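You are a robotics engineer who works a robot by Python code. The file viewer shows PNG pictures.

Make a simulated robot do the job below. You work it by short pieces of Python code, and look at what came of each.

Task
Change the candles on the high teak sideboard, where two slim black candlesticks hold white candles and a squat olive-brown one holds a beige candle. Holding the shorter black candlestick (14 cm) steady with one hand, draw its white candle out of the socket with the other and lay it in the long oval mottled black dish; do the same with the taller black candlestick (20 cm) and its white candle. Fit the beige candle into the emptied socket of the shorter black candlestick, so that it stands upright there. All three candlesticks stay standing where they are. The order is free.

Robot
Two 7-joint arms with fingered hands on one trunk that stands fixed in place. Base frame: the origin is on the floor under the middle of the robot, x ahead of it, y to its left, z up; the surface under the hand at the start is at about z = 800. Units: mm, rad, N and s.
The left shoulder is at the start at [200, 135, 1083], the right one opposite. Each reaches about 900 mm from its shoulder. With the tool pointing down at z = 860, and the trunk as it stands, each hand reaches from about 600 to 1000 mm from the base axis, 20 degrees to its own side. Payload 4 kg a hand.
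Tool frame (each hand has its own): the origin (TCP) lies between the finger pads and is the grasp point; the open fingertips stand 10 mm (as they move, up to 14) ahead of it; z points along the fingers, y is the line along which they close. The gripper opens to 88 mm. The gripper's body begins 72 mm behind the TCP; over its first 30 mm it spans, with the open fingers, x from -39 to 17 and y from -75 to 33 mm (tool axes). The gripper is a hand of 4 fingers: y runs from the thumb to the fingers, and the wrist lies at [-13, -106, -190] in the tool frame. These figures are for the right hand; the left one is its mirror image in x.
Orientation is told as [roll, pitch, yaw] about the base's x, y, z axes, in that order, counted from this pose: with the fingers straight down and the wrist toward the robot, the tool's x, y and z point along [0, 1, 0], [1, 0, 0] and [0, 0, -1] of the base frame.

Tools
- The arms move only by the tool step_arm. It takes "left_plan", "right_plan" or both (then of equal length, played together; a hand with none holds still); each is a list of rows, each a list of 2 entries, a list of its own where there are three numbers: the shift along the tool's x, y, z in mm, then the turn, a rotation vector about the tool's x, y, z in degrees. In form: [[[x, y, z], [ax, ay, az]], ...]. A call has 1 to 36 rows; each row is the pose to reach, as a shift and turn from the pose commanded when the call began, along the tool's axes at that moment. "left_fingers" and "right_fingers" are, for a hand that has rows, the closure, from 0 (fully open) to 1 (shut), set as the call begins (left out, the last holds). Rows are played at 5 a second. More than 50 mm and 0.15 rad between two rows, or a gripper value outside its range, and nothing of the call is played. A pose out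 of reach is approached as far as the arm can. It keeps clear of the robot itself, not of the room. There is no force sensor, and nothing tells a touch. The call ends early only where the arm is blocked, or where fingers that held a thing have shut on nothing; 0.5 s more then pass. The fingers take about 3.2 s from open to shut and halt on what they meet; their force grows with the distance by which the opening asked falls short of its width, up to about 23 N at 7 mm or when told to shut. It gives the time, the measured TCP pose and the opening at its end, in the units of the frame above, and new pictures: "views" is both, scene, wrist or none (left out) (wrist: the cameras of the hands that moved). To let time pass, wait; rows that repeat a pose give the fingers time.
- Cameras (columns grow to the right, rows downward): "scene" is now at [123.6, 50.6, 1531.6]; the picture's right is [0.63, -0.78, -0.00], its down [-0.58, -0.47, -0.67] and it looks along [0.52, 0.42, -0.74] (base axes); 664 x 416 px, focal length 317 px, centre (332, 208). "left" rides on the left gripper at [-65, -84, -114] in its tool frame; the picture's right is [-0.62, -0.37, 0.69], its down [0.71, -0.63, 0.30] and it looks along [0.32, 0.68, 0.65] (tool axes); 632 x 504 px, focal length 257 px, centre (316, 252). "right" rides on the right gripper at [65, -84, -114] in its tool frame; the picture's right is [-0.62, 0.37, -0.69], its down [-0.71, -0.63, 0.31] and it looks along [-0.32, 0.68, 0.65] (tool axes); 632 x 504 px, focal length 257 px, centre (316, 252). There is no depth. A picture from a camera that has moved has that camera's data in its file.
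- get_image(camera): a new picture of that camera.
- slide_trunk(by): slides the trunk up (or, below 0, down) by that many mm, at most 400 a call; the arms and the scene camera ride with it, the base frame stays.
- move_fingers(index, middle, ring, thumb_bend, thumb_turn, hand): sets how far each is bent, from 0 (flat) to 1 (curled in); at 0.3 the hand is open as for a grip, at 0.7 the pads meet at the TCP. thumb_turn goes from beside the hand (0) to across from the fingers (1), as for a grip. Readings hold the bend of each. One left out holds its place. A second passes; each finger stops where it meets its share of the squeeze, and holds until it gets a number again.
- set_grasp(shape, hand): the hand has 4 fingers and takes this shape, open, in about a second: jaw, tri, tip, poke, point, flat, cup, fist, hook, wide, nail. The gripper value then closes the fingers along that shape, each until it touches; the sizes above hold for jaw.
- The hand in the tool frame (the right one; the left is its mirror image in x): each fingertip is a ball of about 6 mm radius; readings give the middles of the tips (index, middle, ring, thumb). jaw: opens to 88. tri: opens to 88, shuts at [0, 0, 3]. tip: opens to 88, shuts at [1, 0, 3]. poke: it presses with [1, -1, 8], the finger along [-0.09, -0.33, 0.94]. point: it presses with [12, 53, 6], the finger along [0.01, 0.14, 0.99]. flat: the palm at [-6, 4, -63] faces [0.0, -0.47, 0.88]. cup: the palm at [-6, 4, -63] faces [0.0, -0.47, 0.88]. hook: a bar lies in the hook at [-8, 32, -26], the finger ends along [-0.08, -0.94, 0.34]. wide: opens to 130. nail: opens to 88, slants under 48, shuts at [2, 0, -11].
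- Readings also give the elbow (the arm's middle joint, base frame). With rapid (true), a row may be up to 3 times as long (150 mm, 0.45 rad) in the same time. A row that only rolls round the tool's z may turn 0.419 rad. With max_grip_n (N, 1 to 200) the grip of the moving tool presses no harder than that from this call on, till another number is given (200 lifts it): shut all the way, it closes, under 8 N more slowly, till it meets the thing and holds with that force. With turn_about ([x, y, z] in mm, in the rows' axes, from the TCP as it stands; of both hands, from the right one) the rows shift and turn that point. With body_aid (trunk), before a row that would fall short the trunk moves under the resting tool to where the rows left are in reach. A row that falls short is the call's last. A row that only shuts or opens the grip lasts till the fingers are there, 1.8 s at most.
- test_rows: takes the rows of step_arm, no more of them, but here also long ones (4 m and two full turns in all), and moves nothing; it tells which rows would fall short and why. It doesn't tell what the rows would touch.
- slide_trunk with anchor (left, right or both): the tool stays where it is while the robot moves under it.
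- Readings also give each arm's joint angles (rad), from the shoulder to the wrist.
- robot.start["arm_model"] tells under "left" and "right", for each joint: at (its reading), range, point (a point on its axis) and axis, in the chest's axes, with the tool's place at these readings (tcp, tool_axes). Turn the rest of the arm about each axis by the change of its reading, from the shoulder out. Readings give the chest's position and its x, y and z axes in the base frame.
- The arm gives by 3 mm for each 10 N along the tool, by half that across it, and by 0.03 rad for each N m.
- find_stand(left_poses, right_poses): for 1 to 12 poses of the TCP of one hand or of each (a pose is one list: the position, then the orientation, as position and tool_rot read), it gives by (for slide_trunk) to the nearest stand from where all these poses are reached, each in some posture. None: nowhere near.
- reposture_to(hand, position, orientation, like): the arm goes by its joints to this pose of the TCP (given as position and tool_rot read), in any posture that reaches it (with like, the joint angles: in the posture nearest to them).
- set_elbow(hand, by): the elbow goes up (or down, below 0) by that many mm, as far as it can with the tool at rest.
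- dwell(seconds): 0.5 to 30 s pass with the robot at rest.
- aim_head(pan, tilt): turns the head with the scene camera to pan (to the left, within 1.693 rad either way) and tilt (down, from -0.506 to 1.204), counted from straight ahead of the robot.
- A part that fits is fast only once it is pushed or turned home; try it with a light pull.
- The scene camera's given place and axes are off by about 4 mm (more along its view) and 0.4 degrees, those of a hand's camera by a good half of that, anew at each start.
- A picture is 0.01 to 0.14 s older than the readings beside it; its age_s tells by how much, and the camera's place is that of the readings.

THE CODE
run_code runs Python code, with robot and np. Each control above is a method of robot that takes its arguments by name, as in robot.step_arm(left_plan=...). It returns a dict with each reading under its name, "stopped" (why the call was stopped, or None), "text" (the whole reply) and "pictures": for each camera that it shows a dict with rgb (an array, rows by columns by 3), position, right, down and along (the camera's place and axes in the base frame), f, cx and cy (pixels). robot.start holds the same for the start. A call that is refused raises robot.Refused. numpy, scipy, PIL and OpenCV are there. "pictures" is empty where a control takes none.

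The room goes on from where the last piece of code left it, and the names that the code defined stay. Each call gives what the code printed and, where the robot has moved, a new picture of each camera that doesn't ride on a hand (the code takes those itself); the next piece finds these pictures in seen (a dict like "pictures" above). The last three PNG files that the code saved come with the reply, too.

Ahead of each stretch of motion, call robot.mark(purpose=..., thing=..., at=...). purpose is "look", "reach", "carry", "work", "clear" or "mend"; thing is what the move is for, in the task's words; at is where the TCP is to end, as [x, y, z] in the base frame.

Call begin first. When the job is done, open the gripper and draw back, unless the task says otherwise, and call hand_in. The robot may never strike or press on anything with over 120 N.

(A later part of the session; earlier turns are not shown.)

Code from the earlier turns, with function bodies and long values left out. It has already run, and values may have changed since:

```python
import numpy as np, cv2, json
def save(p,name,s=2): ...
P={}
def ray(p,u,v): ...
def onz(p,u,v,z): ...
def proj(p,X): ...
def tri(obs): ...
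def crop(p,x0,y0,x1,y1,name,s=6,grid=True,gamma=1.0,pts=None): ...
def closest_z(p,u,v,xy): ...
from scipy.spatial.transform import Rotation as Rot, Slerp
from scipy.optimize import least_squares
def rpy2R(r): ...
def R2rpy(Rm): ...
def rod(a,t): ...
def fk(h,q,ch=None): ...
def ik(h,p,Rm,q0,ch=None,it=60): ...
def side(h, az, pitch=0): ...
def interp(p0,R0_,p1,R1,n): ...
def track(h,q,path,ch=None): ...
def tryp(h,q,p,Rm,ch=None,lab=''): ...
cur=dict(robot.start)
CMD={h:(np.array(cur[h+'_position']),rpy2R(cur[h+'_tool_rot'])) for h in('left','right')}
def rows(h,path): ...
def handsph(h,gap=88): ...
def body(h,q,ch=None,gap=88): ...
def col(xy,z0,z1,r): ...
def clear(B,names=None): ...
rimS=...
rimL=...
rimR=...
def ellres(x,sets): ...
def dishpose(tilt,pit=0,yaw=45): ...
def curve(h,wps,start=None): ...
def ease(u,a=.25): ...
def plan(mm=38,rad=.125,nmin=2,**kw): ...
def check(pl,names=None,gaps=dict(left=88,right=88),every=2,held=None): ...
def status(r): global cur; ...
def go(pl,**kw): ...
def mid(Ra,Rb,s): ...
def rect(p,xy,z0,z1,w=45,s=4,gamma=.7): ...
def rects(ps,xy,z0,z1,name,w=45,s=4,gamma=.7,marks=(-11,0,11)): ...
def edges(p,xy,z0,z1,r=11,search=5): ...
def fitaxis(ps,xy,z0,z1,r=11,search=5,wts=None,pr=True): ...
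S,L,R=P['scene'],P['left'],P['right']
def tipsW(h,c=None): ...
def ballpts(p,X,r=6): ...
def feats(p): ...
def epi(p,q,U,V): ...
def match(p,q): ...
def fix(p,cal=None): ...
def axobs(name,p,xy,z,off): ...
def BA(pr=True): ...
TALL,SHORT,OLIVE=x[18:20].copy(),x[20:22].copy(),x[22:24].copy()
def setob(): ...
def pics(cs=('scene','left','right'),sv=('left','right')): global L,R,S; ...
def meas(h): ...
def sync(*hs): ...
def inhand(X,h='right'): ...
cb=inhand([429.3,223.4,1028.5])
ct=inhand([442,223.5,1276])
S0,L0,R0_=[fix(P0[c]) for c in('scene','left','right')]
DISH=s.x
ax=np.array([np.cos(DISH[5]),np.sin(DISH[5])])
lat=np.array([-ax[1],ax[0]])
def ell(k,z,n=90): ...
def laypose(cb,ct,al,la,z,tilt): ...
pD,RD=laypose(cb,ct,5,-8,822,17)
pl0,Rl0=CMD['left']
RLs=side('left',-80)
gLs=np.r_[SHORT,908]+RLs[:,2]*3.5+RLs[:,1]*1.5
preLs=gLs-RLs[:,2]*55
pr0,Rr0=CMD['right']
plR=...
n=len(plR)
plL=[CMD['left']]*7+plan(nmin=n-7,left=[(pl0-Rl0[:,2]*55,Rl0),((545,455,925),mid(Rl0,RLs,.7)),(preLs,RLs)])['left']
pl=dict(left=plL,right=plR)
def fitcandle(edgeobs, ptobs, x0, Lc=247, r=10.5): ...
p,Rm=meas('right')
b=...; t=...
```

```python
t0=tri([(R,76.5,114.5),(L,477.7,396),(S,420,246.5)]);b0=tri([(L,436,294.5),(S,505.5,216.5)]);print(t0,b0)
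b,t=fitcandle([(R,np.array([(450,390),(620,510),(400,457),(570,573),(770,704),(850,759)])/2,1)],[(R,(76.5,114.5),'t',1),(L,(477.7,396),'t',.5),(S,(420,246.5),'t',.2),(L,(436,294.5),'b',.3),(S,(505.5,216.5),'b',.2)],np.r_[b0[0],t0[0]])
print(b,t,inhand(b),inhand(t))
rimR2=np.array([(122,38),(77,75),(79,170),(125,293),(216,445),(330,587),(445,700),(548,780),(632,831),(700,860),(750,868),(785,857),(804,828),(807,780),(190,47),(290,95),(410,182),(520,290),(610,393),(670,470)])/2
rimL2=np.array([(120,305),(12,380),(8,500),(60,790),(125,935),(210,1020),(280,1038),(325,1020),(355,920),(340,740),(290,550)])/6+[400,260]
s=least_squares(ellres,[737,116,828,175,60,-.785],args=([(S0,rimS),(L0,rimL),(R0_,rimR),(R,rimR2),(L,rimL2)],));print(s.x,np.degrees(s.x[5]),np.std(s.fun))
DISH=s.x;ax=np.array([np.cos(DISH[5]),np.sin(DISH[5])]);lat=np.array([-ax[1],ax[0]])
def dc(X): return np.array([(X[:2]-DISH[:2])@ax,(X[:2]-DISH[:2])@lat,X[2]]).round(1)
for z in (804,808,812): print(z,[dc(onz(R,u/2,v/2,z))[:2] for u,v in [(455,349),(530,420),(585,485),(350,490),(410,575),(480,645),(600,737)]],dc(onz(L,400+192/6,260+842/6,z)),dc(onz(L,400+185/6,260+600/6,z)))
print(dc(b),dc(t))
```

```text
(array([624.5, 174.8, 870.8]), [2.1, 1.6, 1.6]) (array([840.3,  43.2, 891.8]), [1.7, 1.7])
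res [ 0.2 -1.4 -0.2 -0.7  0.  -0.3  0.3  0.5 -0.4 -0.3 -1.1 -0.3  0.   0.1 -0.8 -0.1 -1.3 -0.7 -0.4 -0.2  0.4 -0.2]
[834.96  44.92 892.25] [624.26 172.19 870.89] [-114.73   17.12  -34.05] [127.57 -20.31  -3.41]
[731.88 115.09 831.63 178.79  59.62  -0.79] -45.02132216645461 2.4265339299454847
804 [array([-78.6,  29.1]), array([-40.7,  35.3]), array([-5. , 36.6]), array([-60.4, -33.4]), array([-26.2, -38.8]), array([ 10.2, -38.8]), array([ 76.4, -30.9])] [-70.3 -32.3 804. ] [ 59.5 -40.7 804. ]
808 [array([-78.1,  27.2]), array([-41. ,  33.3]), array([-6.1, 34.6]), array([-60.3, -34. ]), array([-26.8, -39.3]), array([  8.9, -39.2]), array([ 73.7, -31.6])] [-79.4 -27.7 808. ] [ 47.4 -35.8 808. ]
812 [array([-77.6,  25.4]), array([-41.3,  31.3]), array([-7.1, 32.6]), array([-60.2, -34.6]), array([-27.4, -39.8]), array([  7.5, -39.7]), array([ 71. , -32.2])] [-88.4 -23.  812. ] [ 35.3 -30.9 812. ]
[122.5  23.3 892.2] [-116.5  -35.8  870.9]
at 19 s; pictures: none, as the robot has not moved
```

```python
cb,ct=inhand(b),inhand(t);sync('right')
for tilt in (15,20):
    pD,RD=laypose(cb,ct,2,-3,840,tilt)
    tp=np.array(cur['right_fingertips'])@RD.T+pD
    to=np.array([[5,20,4],[-9,20,4],[-23,20,0],[0,-22,3]])@RD.T+pD
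    print(dc(pD),[dc(v) for v in tp],[dc(v) for v in to])
    pl=plan(mm=10,rad=.06,right=[(pD+[0,0,14],RD),(pD,RD)])
    check(pl,names=['olive','beige','vase'],gaps=dict(left=70,right=20),every=3)
```

```text
[  6.2  -7.3 821.1] [array([  1.3,  -4.4, 818. ]), array([ 16.2,  -8.3, 819.4]), array([ 28.1,  -7.2, 820.1]), array([  5.4, -12. , 822.1])] [array([  3.8,  11.7, 812.3]), array([ 17.6,   9.2, 811.2]), array([ 31.8,   7.7, 813.9]), array([  2.5, -29. , 824. ])]
rows 11
0 r [732. 101. 863.] [-0.49  0.88 -0.19  1.52  0.62  0.5  -0.95] {'beige': (34, 32)} LR 189 low 849
3 r [731. 104. 858.] [-0.48  0.89 -0.18  1.54  0.68  0.47 -0.88] {'beige': (35, 32)} LR 189 low 844
6 r [731. 105. 844.] [-0.46  0.91 -0.16  1.55  0.74  0.43 -0.85] {'beige': (32, 33)} LR 190 low 828
9 r [731. 106. 823.] [-0.44  0.95 -0.14  1.55  0.76  0.39 -0.87] {'beige': (28, 33)} LR 191 low 808
10 r [731. 106. 821.] [-0.44  0.95 -0.13  1.55  0.76  0.39 -0.88] {'beige': (28, 33)} LR 191 low 806
every row is in reach
right fingertips at the last pose, as now bent (base frame): [[732.0, 111.0, 818.0], [738.0, 99.0, 818.0], [749.0, 90.0, 819.0], [729.0, 103.0, 822.0]]
[  6.2  -8.9 821.5] [array([  1.3,  -6.3, 818.2]), array([ 16.2, -10. , 819.9]), array([ 28.1,  -8.9, 820.5]), array([  5.4, -13.5, 822.9])] [array([  3.8,   9.2, 811.1]), array([ 17.6,   6.6, 810.2]), array([ 31.8,   5.4, 813.1]), array([  2.5, -30.3, 826.3])]
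rows 11
0 r [732. 101. 863.] [-0.49  0.88 -0.19  1.52  0.62  0.51 -0.95] {'beige': (34, 32)} LR 188 low 849
3 r [731. 103. 859.] [-0.52  0.91 -0.24  1.5   0.64  0.54 -0.82] {'beige': (31, 33)} LR 184 low 843
6 r [730. 104. 844.] [-0.54  0.94 -0.26  1.48  0.67  0.55 -0.74] {'beige': (24, 33)} LR 181 low 828
9 r [730. 104. 824.] [-0.52  0.98 -0.25  1.47  0.69  0.52 -0.75] {'beige': (19, 33)} LR 181 low 807
10 r [730. 104. 822.] [-0.52  0.99 -0.24  1.47  0.69  0.51 -0.75] {'beige': (19, 33)} LR 181 low 805
every row is in reach
right fingertips at the last pose, as now bent (base frame): [[730.0, 110.0, 818.0], [737.0, 97.0, 819.0], [748.0, 89.0, 820.0], [728.0, 102.0, 823.0]]
at 19 s; pictures: scene
```

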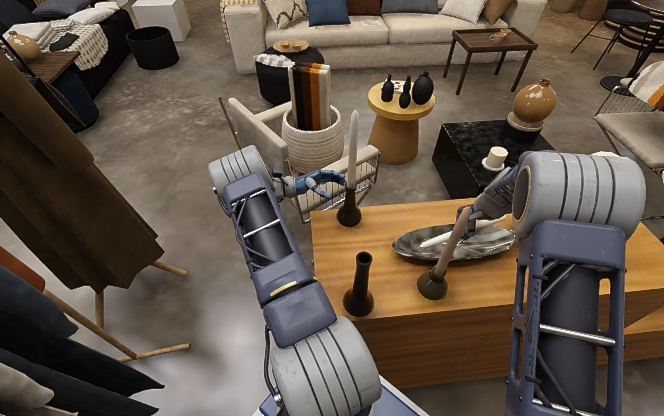

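```python
pD,RD=laypose(cb,ct,2,-3,839,12)
pl=plan(mm=12,rad=.07,right=[(pD+[0,0,14],RD),(pD,RD)])
r=go(pl);pics(sv=('right',))
crop(L,380,280,620,460,'a.png',5,gamma=.8)
print(clear(body('right',np.array(cur['right_joint angles']),gap=20),['beige','olive','vase']))
```

```text
t 20.6 stopped None chest [200.1, -0.2, 1082.5]
left [628.3 455.7 908.1] err [ 0.7 -1.7  0.1] [-0.29 -0.05 -0.32] gap 68.9 q [ 1.15  1.33  0.21  1.22  1.23  1.57 -0.95] elb [352.8, 461.9, 1134.7]
right [736.6 110.  835.7] err [ 4.8  3.7 15.8] [ 0.41 -0.38 -0.15] gap 5.0 q [-0.38  0.92 -0.06  1.57  0.78  0.33 -0.93] elb [487.6, -22.4, 1271.9]
    tips [[7.0, -0.3, 0.5], [-8.7, 0.1, 0.6], [-23.2, 3.8, -2.1], [1.0, -7.2, 0.7]] [0.73, 0.73, 0.72, 0.66, 1.0]
{'beige': (39, 33), 'olive': (90, 27), 'vase': (115, 26)}
at 21 s; pictures: scene, right.png, a.png
```

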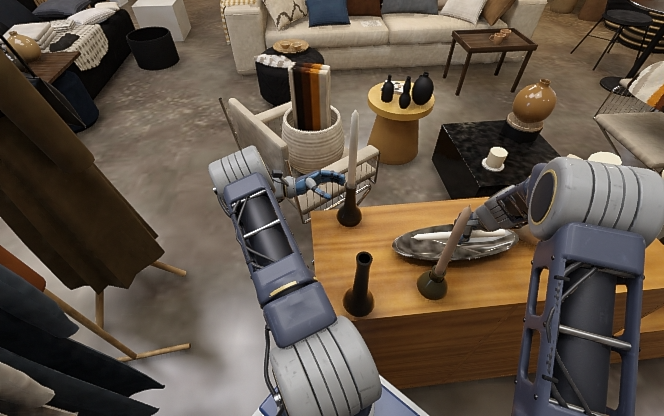

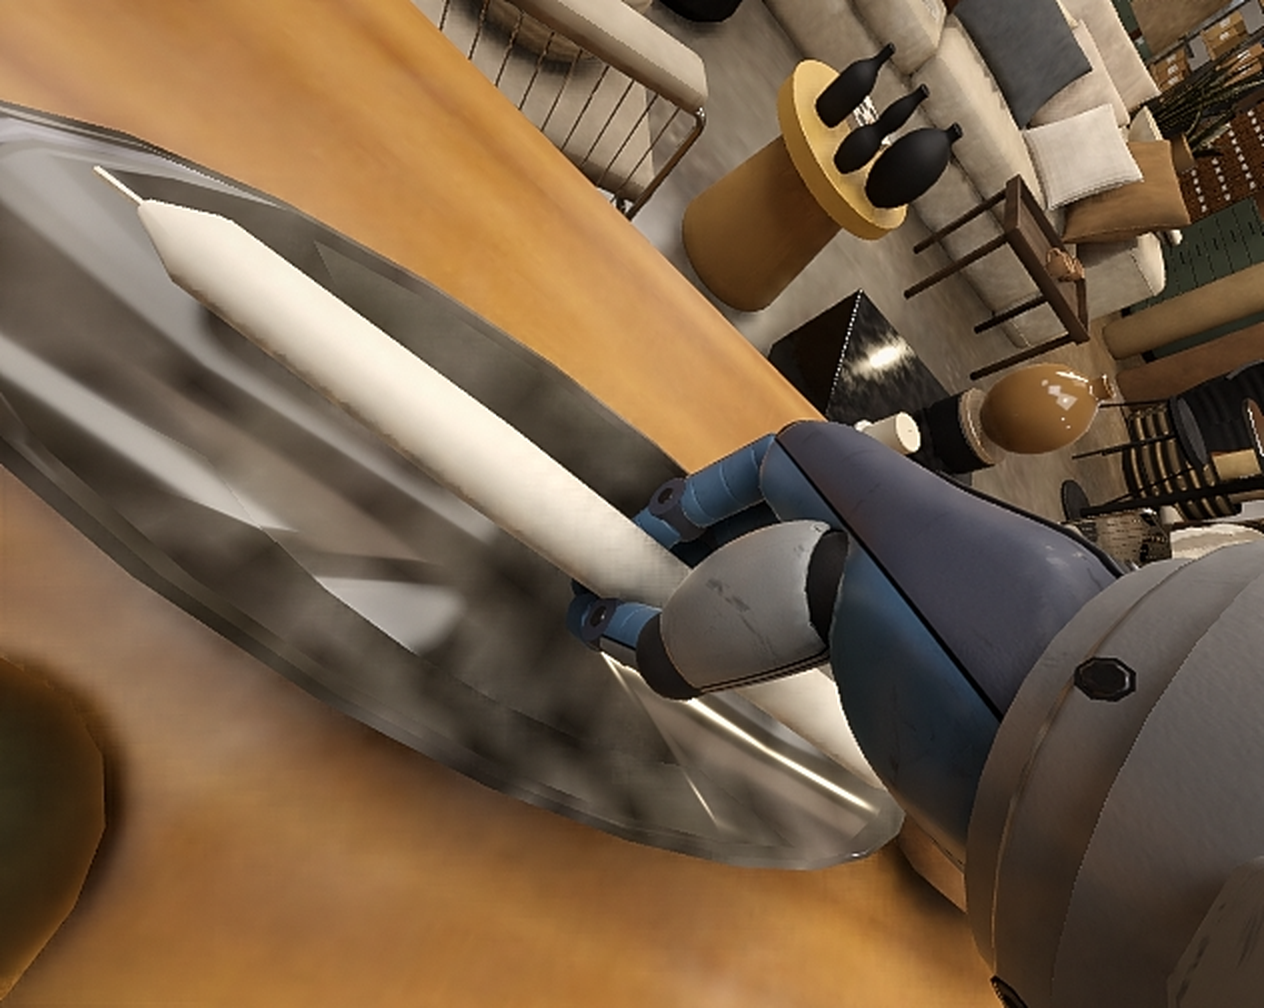

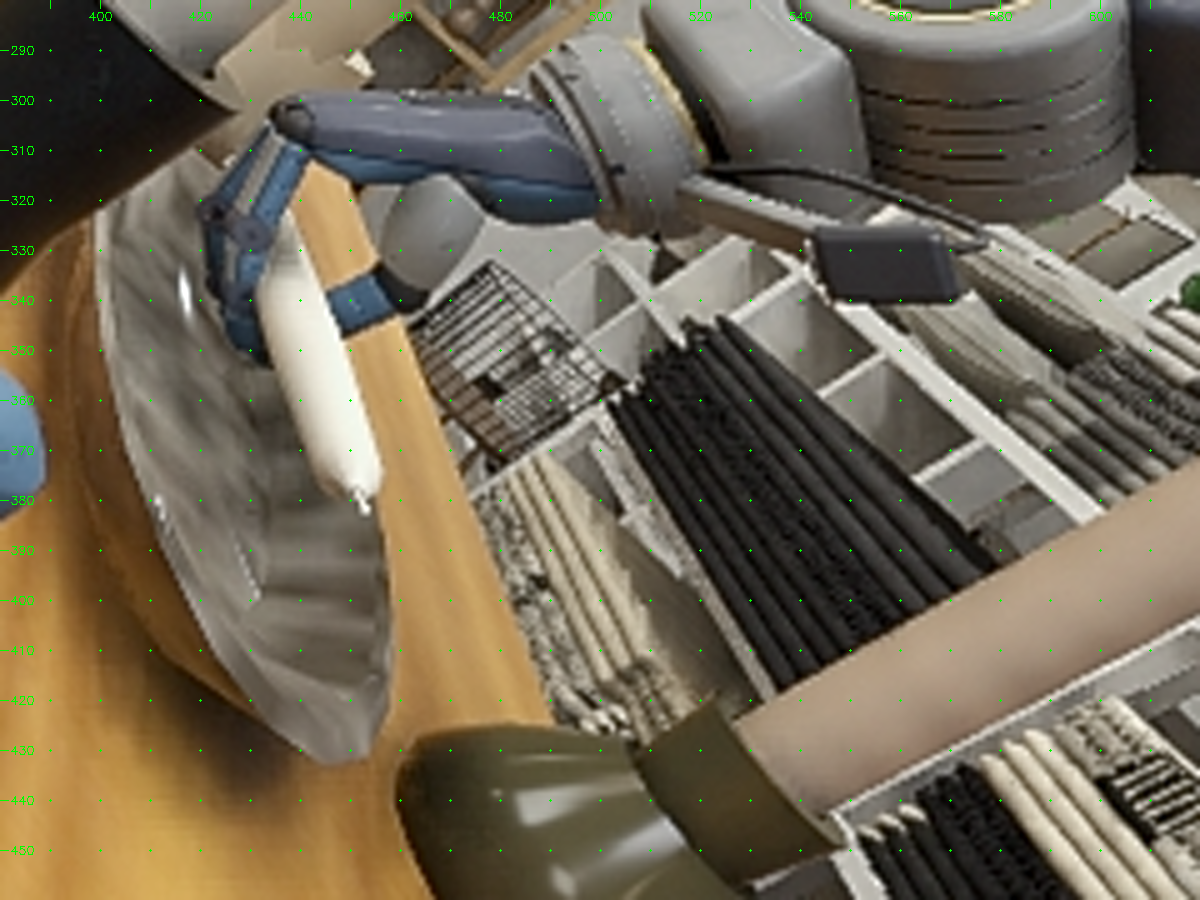

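```python
print(r['text']);print(len(pl['right']),pD,RD)
r2=robot.get_image(camera='right');print(r2['text'])
crop(S,385,170,565,300,'b.png',7,gamma=.7,pts=ell(1,DISH[2])+[np.r_[OLIVE,1105]])
crop(R,0,0,480,480,'c.png',2,grid=False,pts=ell(1,DISH[2])+ell(.65,807)+list(tipsW('right')))
crop(L,380,280,500,440,'a.png',7,gamma=.8,pts=ell(1,DISH[2])+ell(.65,807)+list(tipsW('right'))+[np.r_[736,110,z] for z in range(806,830,2)])
```

```text
time_s: 20.6
left_position: [628.3, 455.7, 908.1]
left_tool_rot: [-1.576, 0.0, 0.169]
left_finger_gap: 68.9
left_shape: jaw
left_bend: [0.38, 0.38, 0.38, 0.39, 0.99]
left_fingertips: [[-4.7, 40.7, 2.6], [9.6, 40.8, 4.2], [22.9, 41.2, -0.1], [0.0, -42.4, 1.9]]
left_joint angles: [1.15, 1.328, 0.206, 1.223, 1.227, 1.574, -0.946]
left_elbow: [352.8, 461.9, 1134.7]
right_position: [736.6, 110.0, 835.7]
right_tool_rot: [0.094, 0.207, 0.627]
right_finger_gap: 5.0
right_shape: jaw
right_bend: [0.73, 0.73, 0.72, 0.66, 1.0]
right_fingertips: [[7.0, -0.3, 0.5], [-8.7, 0.1, 0.6], [-23.2, 3.8, -2.1], [1.0, -7.2, 0.7]]
right_joint angles: [-0.384, 0.916, -0.056, 1.573, 0.78, 0.33, -0.934]
right_elbow: [487.6, -22.4, 1271.9]
right joints allow a turn about the tool's z of: [2.269, -1.571]
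trunk travel left (down, up): [-538.0, 232.0]
chest position: [200.1, -0.2, 1082.5]
chest axes: [[1.0, 0.0, -0.0006], [0.0, 1.0, -0.0006], [0.0006, 0.0006, 1.0]]
head pan, tilt: [0.681, 0.833]
9 [731.84 106.26 819.86] [[-0.57  0.79 -0.23]
 [ 0.82  0.57 -0.05]
 [ 0.09 -0.21 -0.97]]
taken
at 21 s; pictures: b.png, c.png, a.png
```

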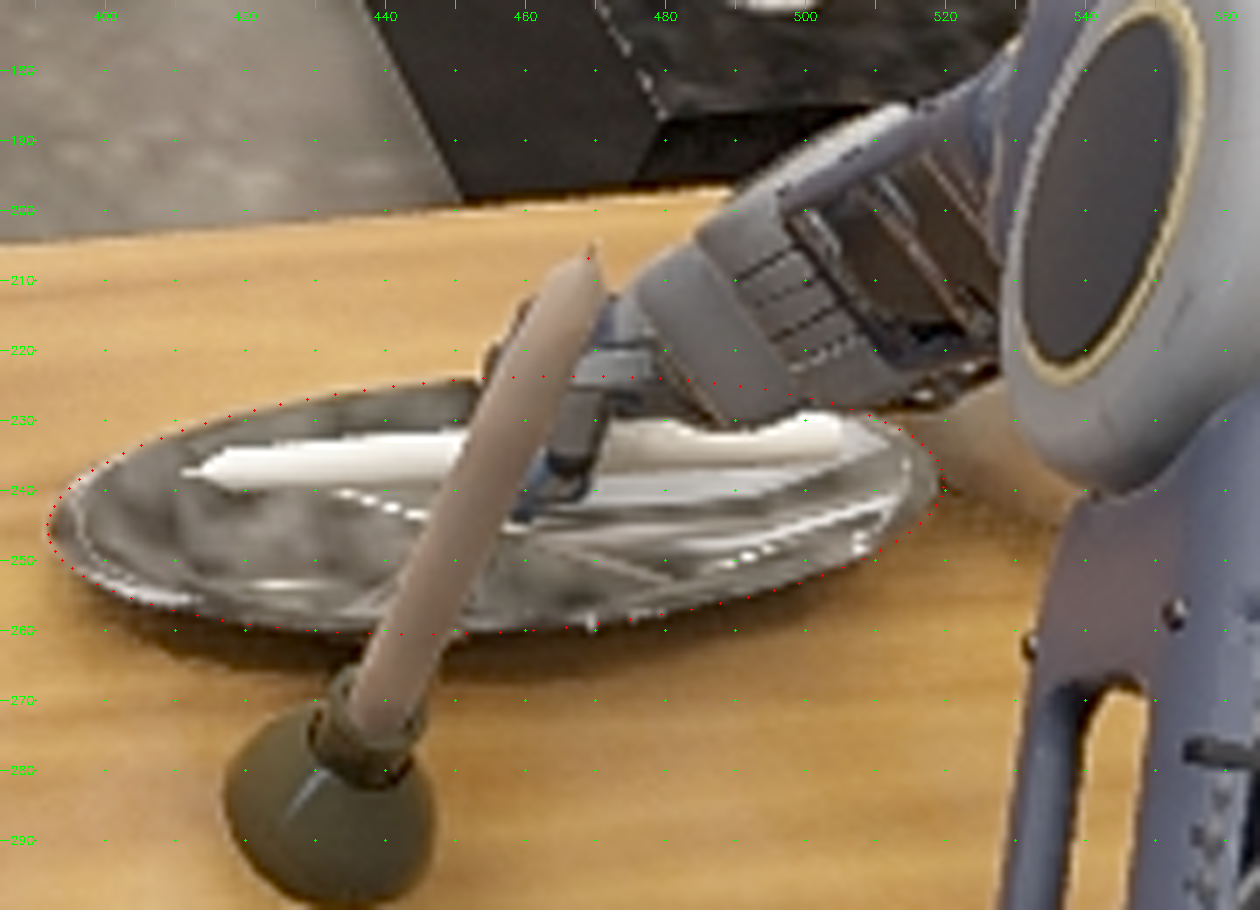

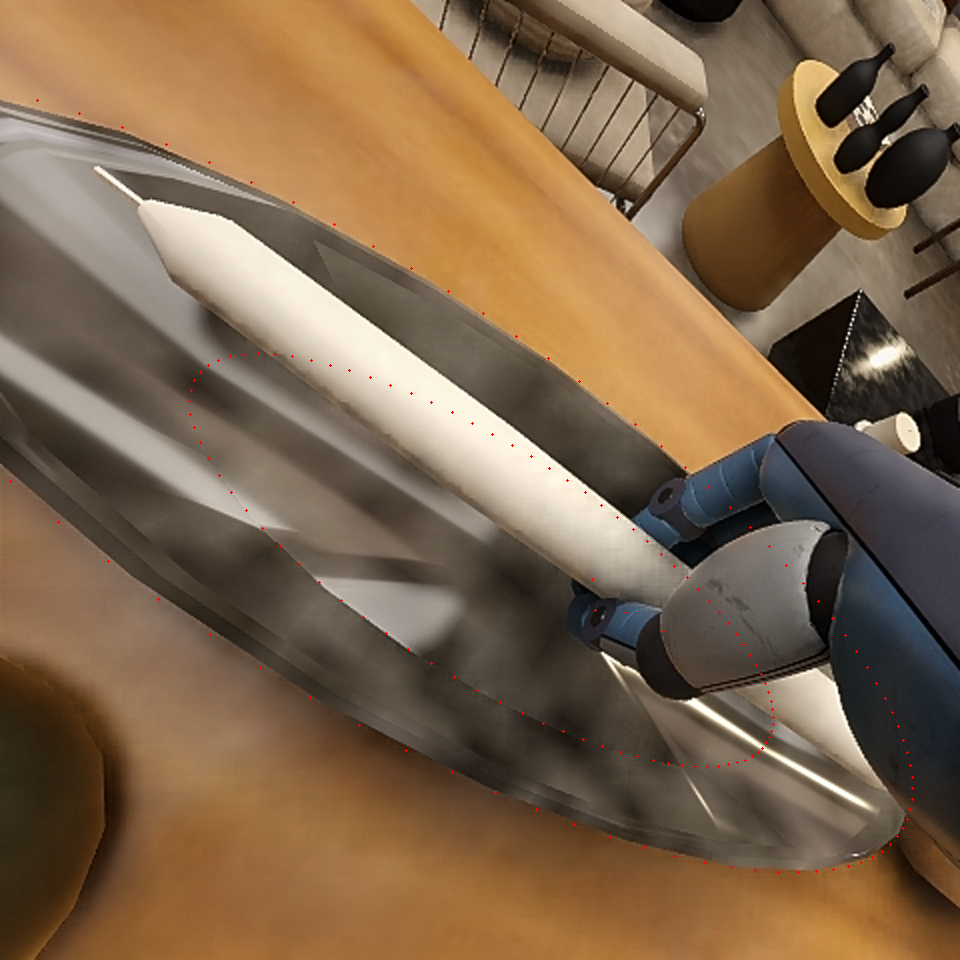

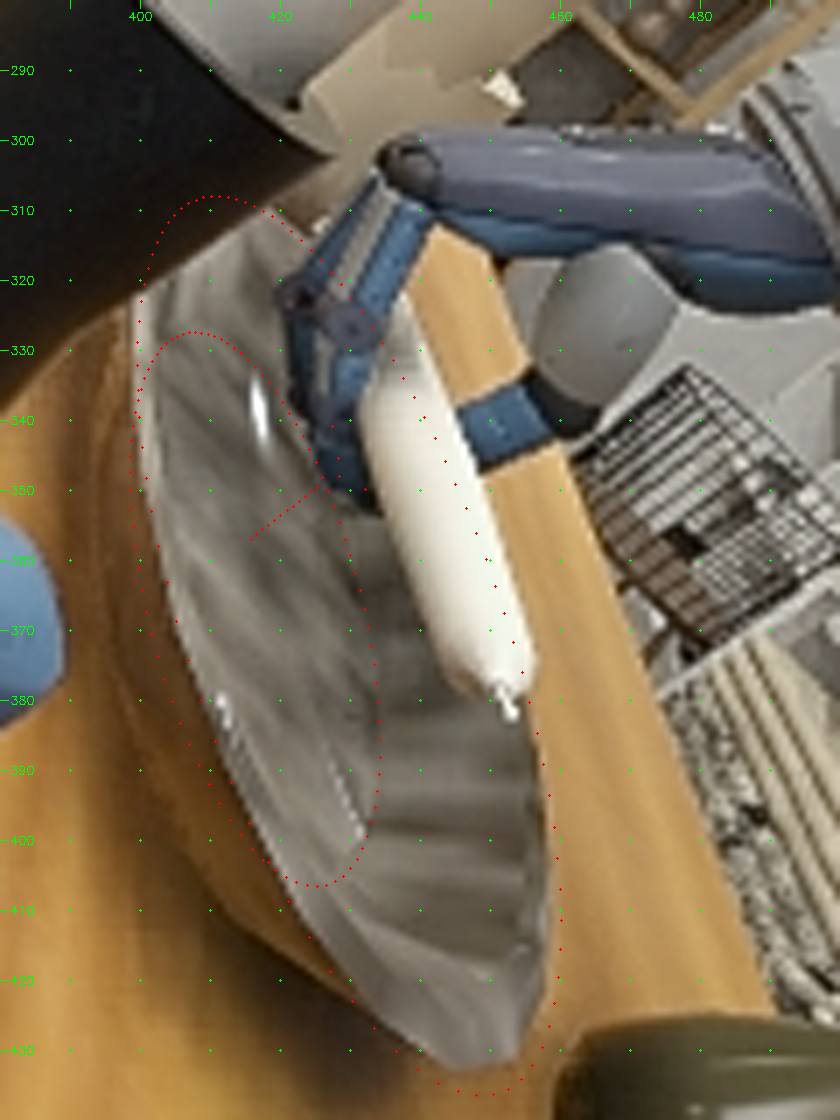

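```python
p0,Rm=CMD['right']
d=np.array([4,3,17.5])
r=go({'right':[(p0+d*s,Rm) for s in (.4,.8,1)]});pics(sv=('right',))
crop(L,380,280,500,440,'a.png',7,gamma=.8,pts=ell(1,DISH[2])+ell(.65,807)+list(tipsW('right'))+[np.r_[736,110,z] for z in range(806,830,2)])
print(tipsW('right'))
```

```text
t 21.7 stopped None chest [202.4, -0.2, 1083.1]
left [628.8 455.8 908.5] err [ 1.2 -1.6  0.5] [-0.29 -0.05 -0.32] gap 68.9 q [ 1.15  1.32  0.21  1.23  1.23  1.57 -0.95] elb [354.3, 459.1, 1133.6]
right [736.1 109.6 836.7] err [ 0.3  0.3 -0.7] [ 0.01 -0.02 -0.02] gap 3.7 q [-0.4   0.92 -0.07  1.56  0.77  0.35 -0.91] elb [486.9, -18.5, 1271.2]
    tips [[4.3, -0.1, 1.5], [-8.4, 1.3, 0.5], [-22.7, 5.0, -1.9], [-2.3, -4.5, -0.3]] [0.72, 0.72, 0.71, 0.67, 1.0]
[[733.23 112.98 835.65]
 [741.8  103.46 835.18]
 [753.42  94.03 835.44]
 [733.92 105.15 837.75]]
at 22 s; pictures: scene, right.png, a.png
```

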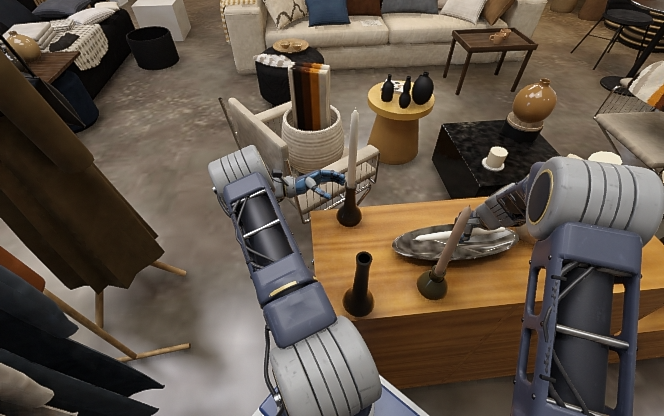

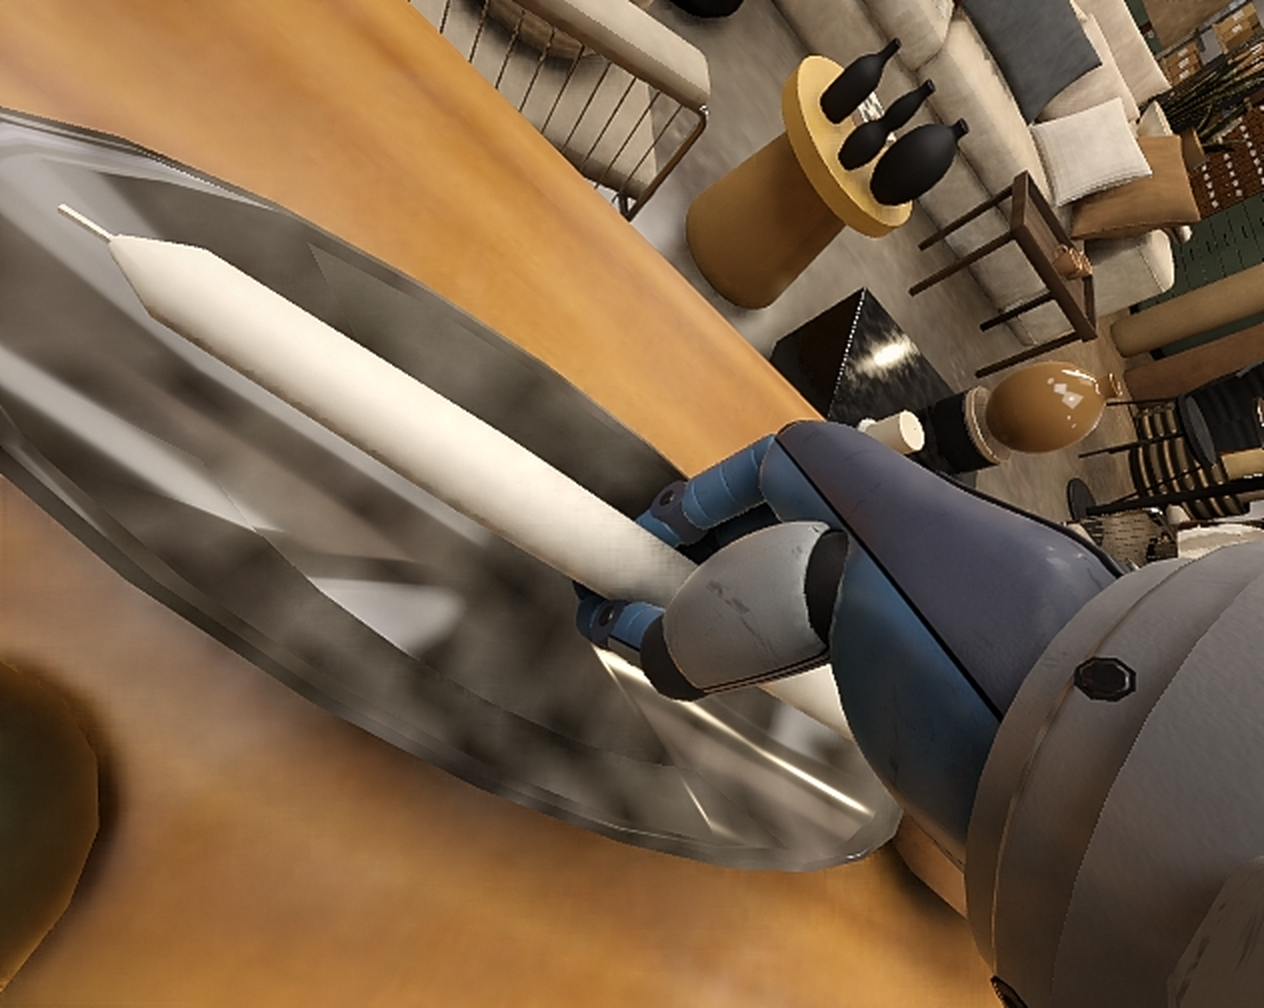

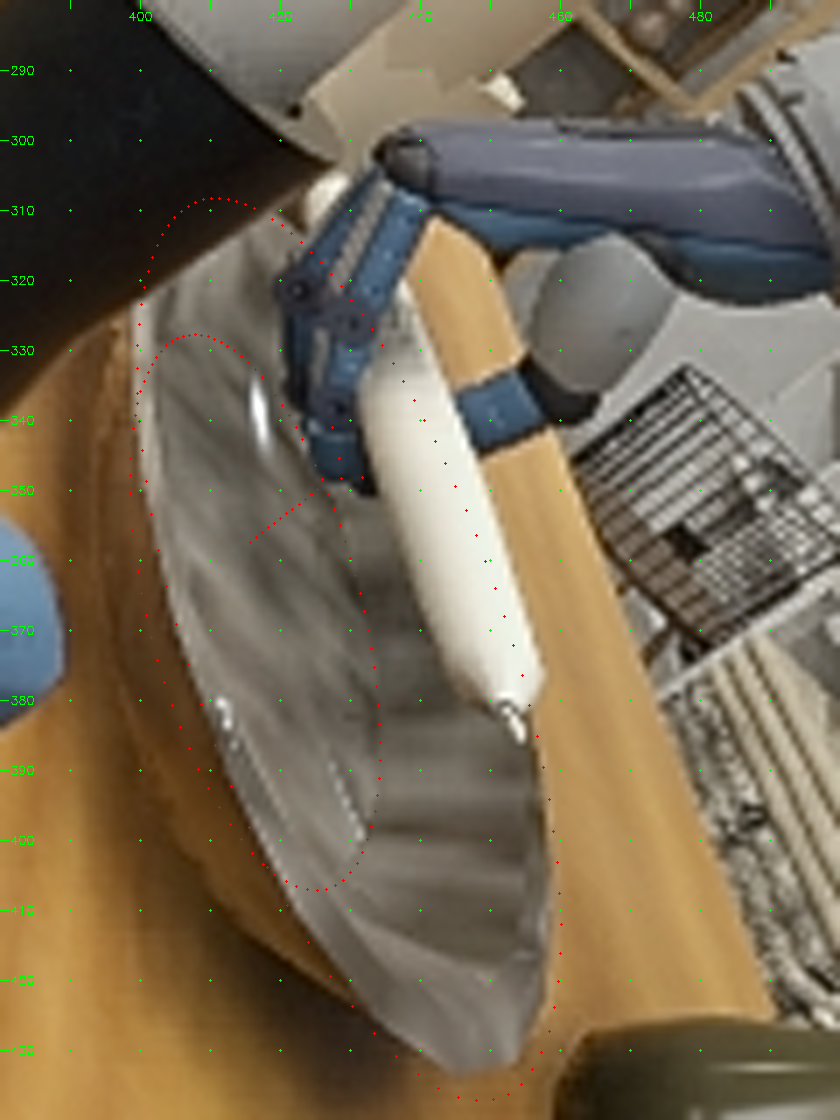

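```python
p0,Rm=CMD['right']
r=go({'right':[(p0+[0,0,z],Rm) for z in (2,4,6,7.5,8)]},right_fingers=.68);pics(sv=('right',))
crop(L,380,280,500,440,'a.png',7,gamma=.8,pts=ell(1,DISH[2])+ell(.65,807)+list(tipsW('right')))
crop(S,385,190,525,270,'b.png',8,gamma=.8)
print([dc(v) for v in tipsW('right')])
```

```text
t 23.1 stopped None chest [202.5, -0.1, 1083.2]
left [628.7 455.9 908.4] err [ 1.1 -1.5  0.4] [-0.29 -0.05 -0.32] gap 68.9 q [ 1.15  1.32  0.21  1.23  1.23  1.57 -0.95] elb [354.3, 459.1, 1133.6]
right [736.7 109.4 844.4] err [ 0.9  0.1 -1. ] [0.06 0.01 0.2 ] gap 30.2 q [-0.4   0.9  -0.08  1.57  0.76  0.36 -0.9 ] elb [479.0, -17.0, 1277.3]
    tips [[4.8, 20.1, 4.1], [-9.4, 20.7, 3.0], [-23.2, 20.0, 0.4], [0.6, -21.2, 2.0]] [0.57, 0.57, 0.57, 0.56, 1.0]
[array([  5.2,  18.8, 836.5]), array([ 19.3,  17.2, 836.2]), array([ 33.1,  14.7, 837.6]), array([  3.5, -21.4, 847.1])]
at 23 s; pictures: scene, right.png, a.png, b.png
```

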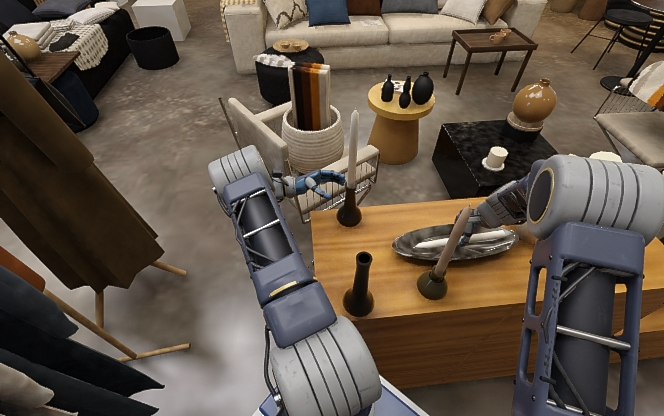

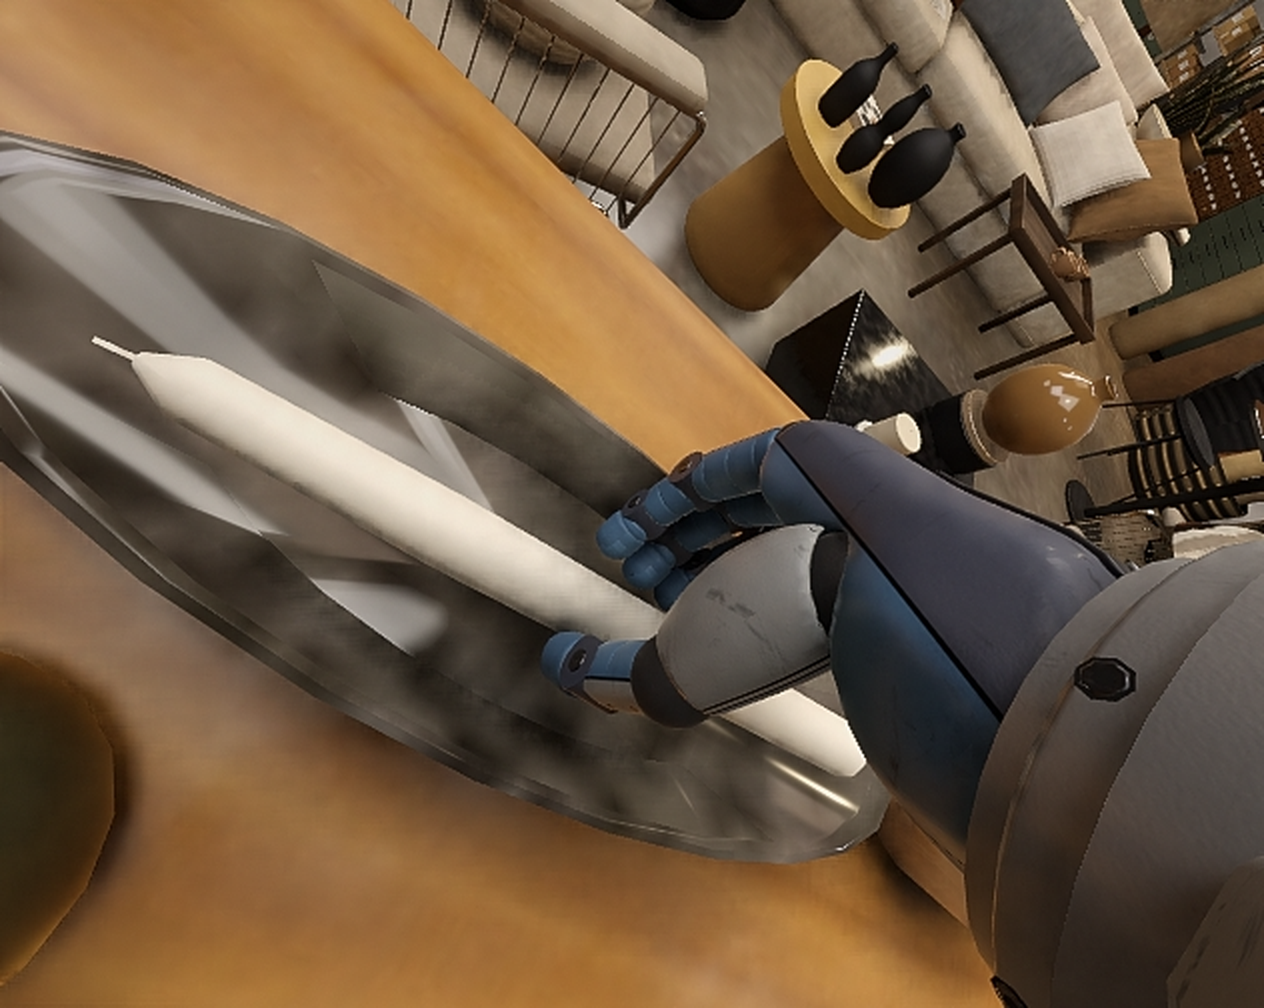

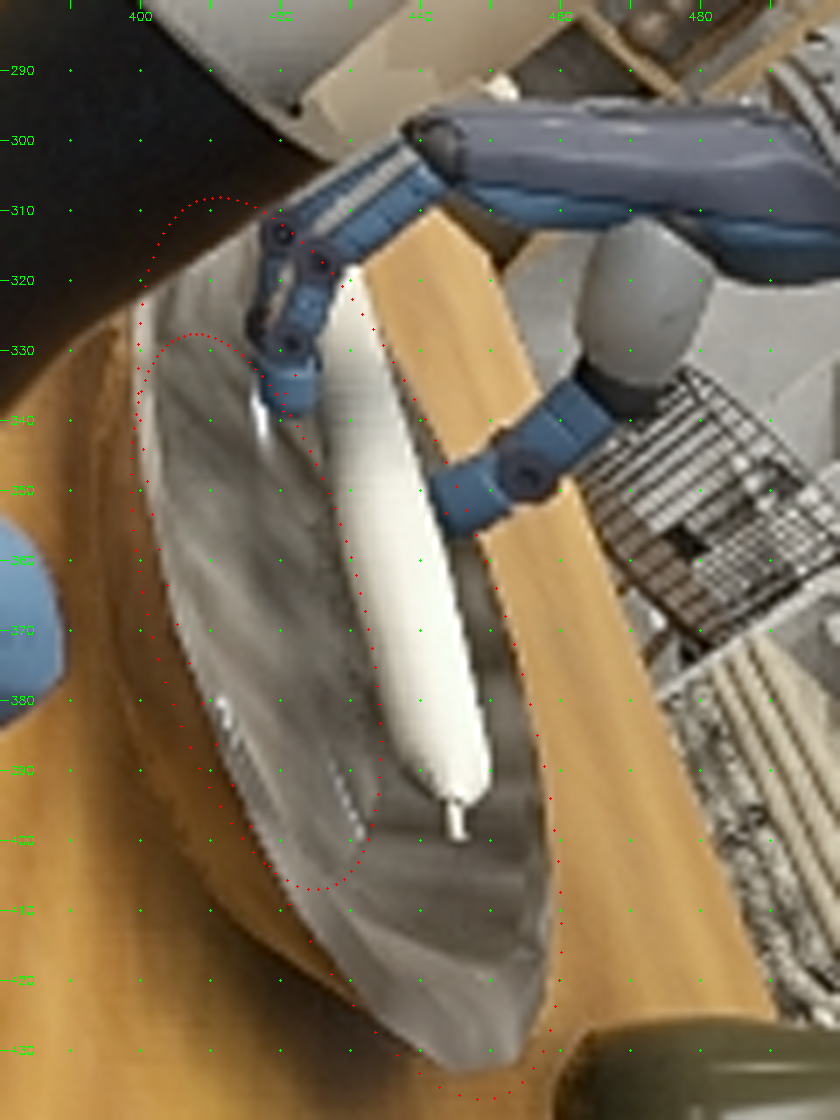

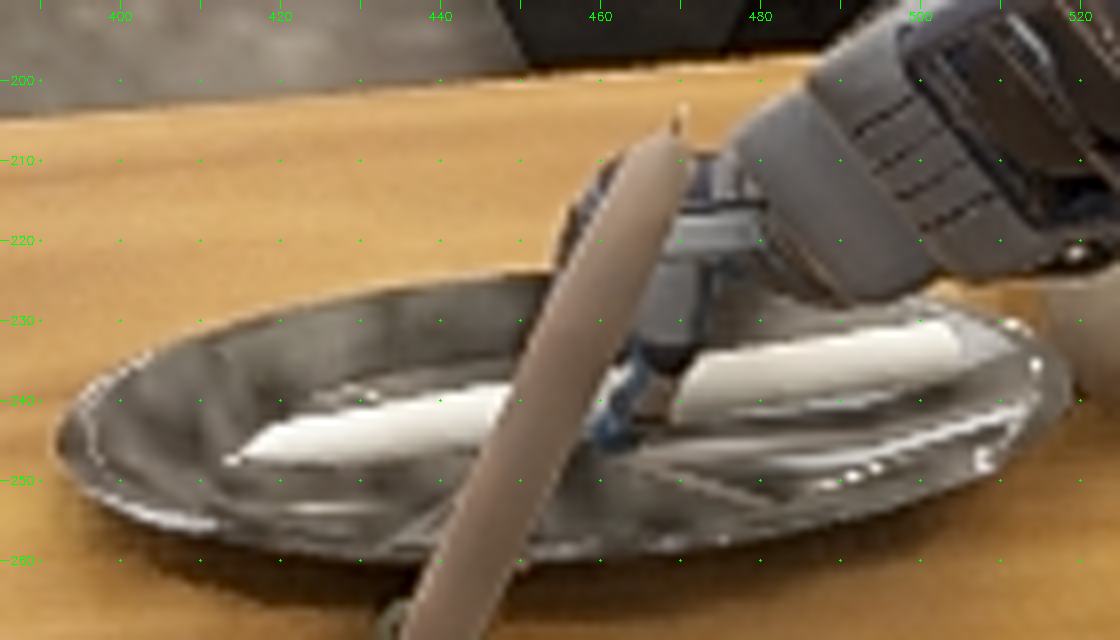

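```python
t0=tri([(R,68,179.5),(L,445,394.5),(S,415.5,247)]);print(t0)
b,t=fitcandle([(R,np.array([(450,490),(620,588),(400,548),(540,625),(770,742),(830,712)])/2,1)],[(R,(68,179.5),'t',1),(L,(445,394.5),'t',.5),(S,(415.5,247),'t',.2),(S,(504.5,234),'b',.2)],np.r_[825,35,840,t0[0]])
print(b,t,dc(b),dc(t))
old=P['right']['rgb'].astype(int)
pics(sv=())
crop(R,0,100,480,440,'c.png',2,grid=False,pts=[b,t])
print(np.abs(cv2.blur((P['right']['rgb'].astype(int)-old).astype('float32'),(5,5))).max())
```

```text
(array([640. , 189.3, 841.1]), [1.5, 2.6, 2.3])
res [ 0.1 -0.9 -0.3 -0.9  0.1 -0.5 -0.3  0.4  0.  -0.  -1.1 -0.2 -0.3  0.4 -0.6  0.2 -0.4  0.3 -0.5]
[825.55  24.08 840.11] [640.28 187.46 841.6 ] [130.6   1.9 840.1] [-115.9  -13.6  841.6]
11.2
at 23 s; pictures: c.png
```

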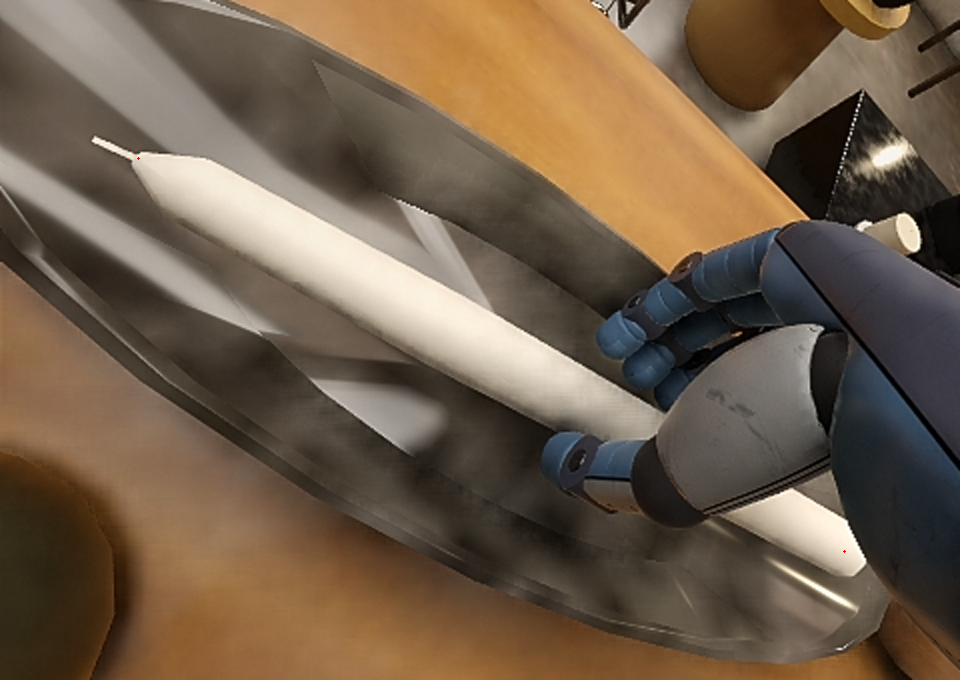

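```python
p0,Rm=CMD['right']
r=go({'right':[(p0+np.r_[-lat*s,1.0],Rm) for s in (2,5,9,13,15.5,17,17.5)]});pics(sv=('right',))
crop(L,380,280,500,440,'a.png',7,gamma=.8)
crop(S,385,190,525,270,'b.png',8,gamma=.8)
print([dc(v) for v in tipsW('right')])
```

```text
t 24.7 stopped None chest [202.5, -0.2, 1083.2]
left [628.7 455.9 908.3] err [ 1.1 -1.5  0.3] [-0.29 -0.05 -0.32] gap 68.9 q [ 1.15  1.32  0.21  1.23  1.23  1.57 -0.95] elb [354.3, 459.1, 1133.6]
right [725.3  97.1 845.4] err [ 1.8  0.2 -1. ] [0.06 0.01 0.2 ] gap 30.6 q [-0.36  0.87 -0.04  1.64  0.77  0.33 -0.95] elb [481.2, -32.6, 1285.9]
    tips [[4.8, 20.1, 4.1], [-9.4, 20.7, 3.0], [-23.2, 20.0, 0.4], [0.6, -21.2, 2.0]] [0.57, 0.57, 0.57, 0.56, 1.0]
[array([  5.8,   2. , 837.5]), array([ 20. ,   0.4, 837.2]), array([ 33.7,  -2.1, 838.6]), array([  4.1, -38.1, 848.1])]
at 25 s; pictures: scene, right.png, a.png, b.png
```

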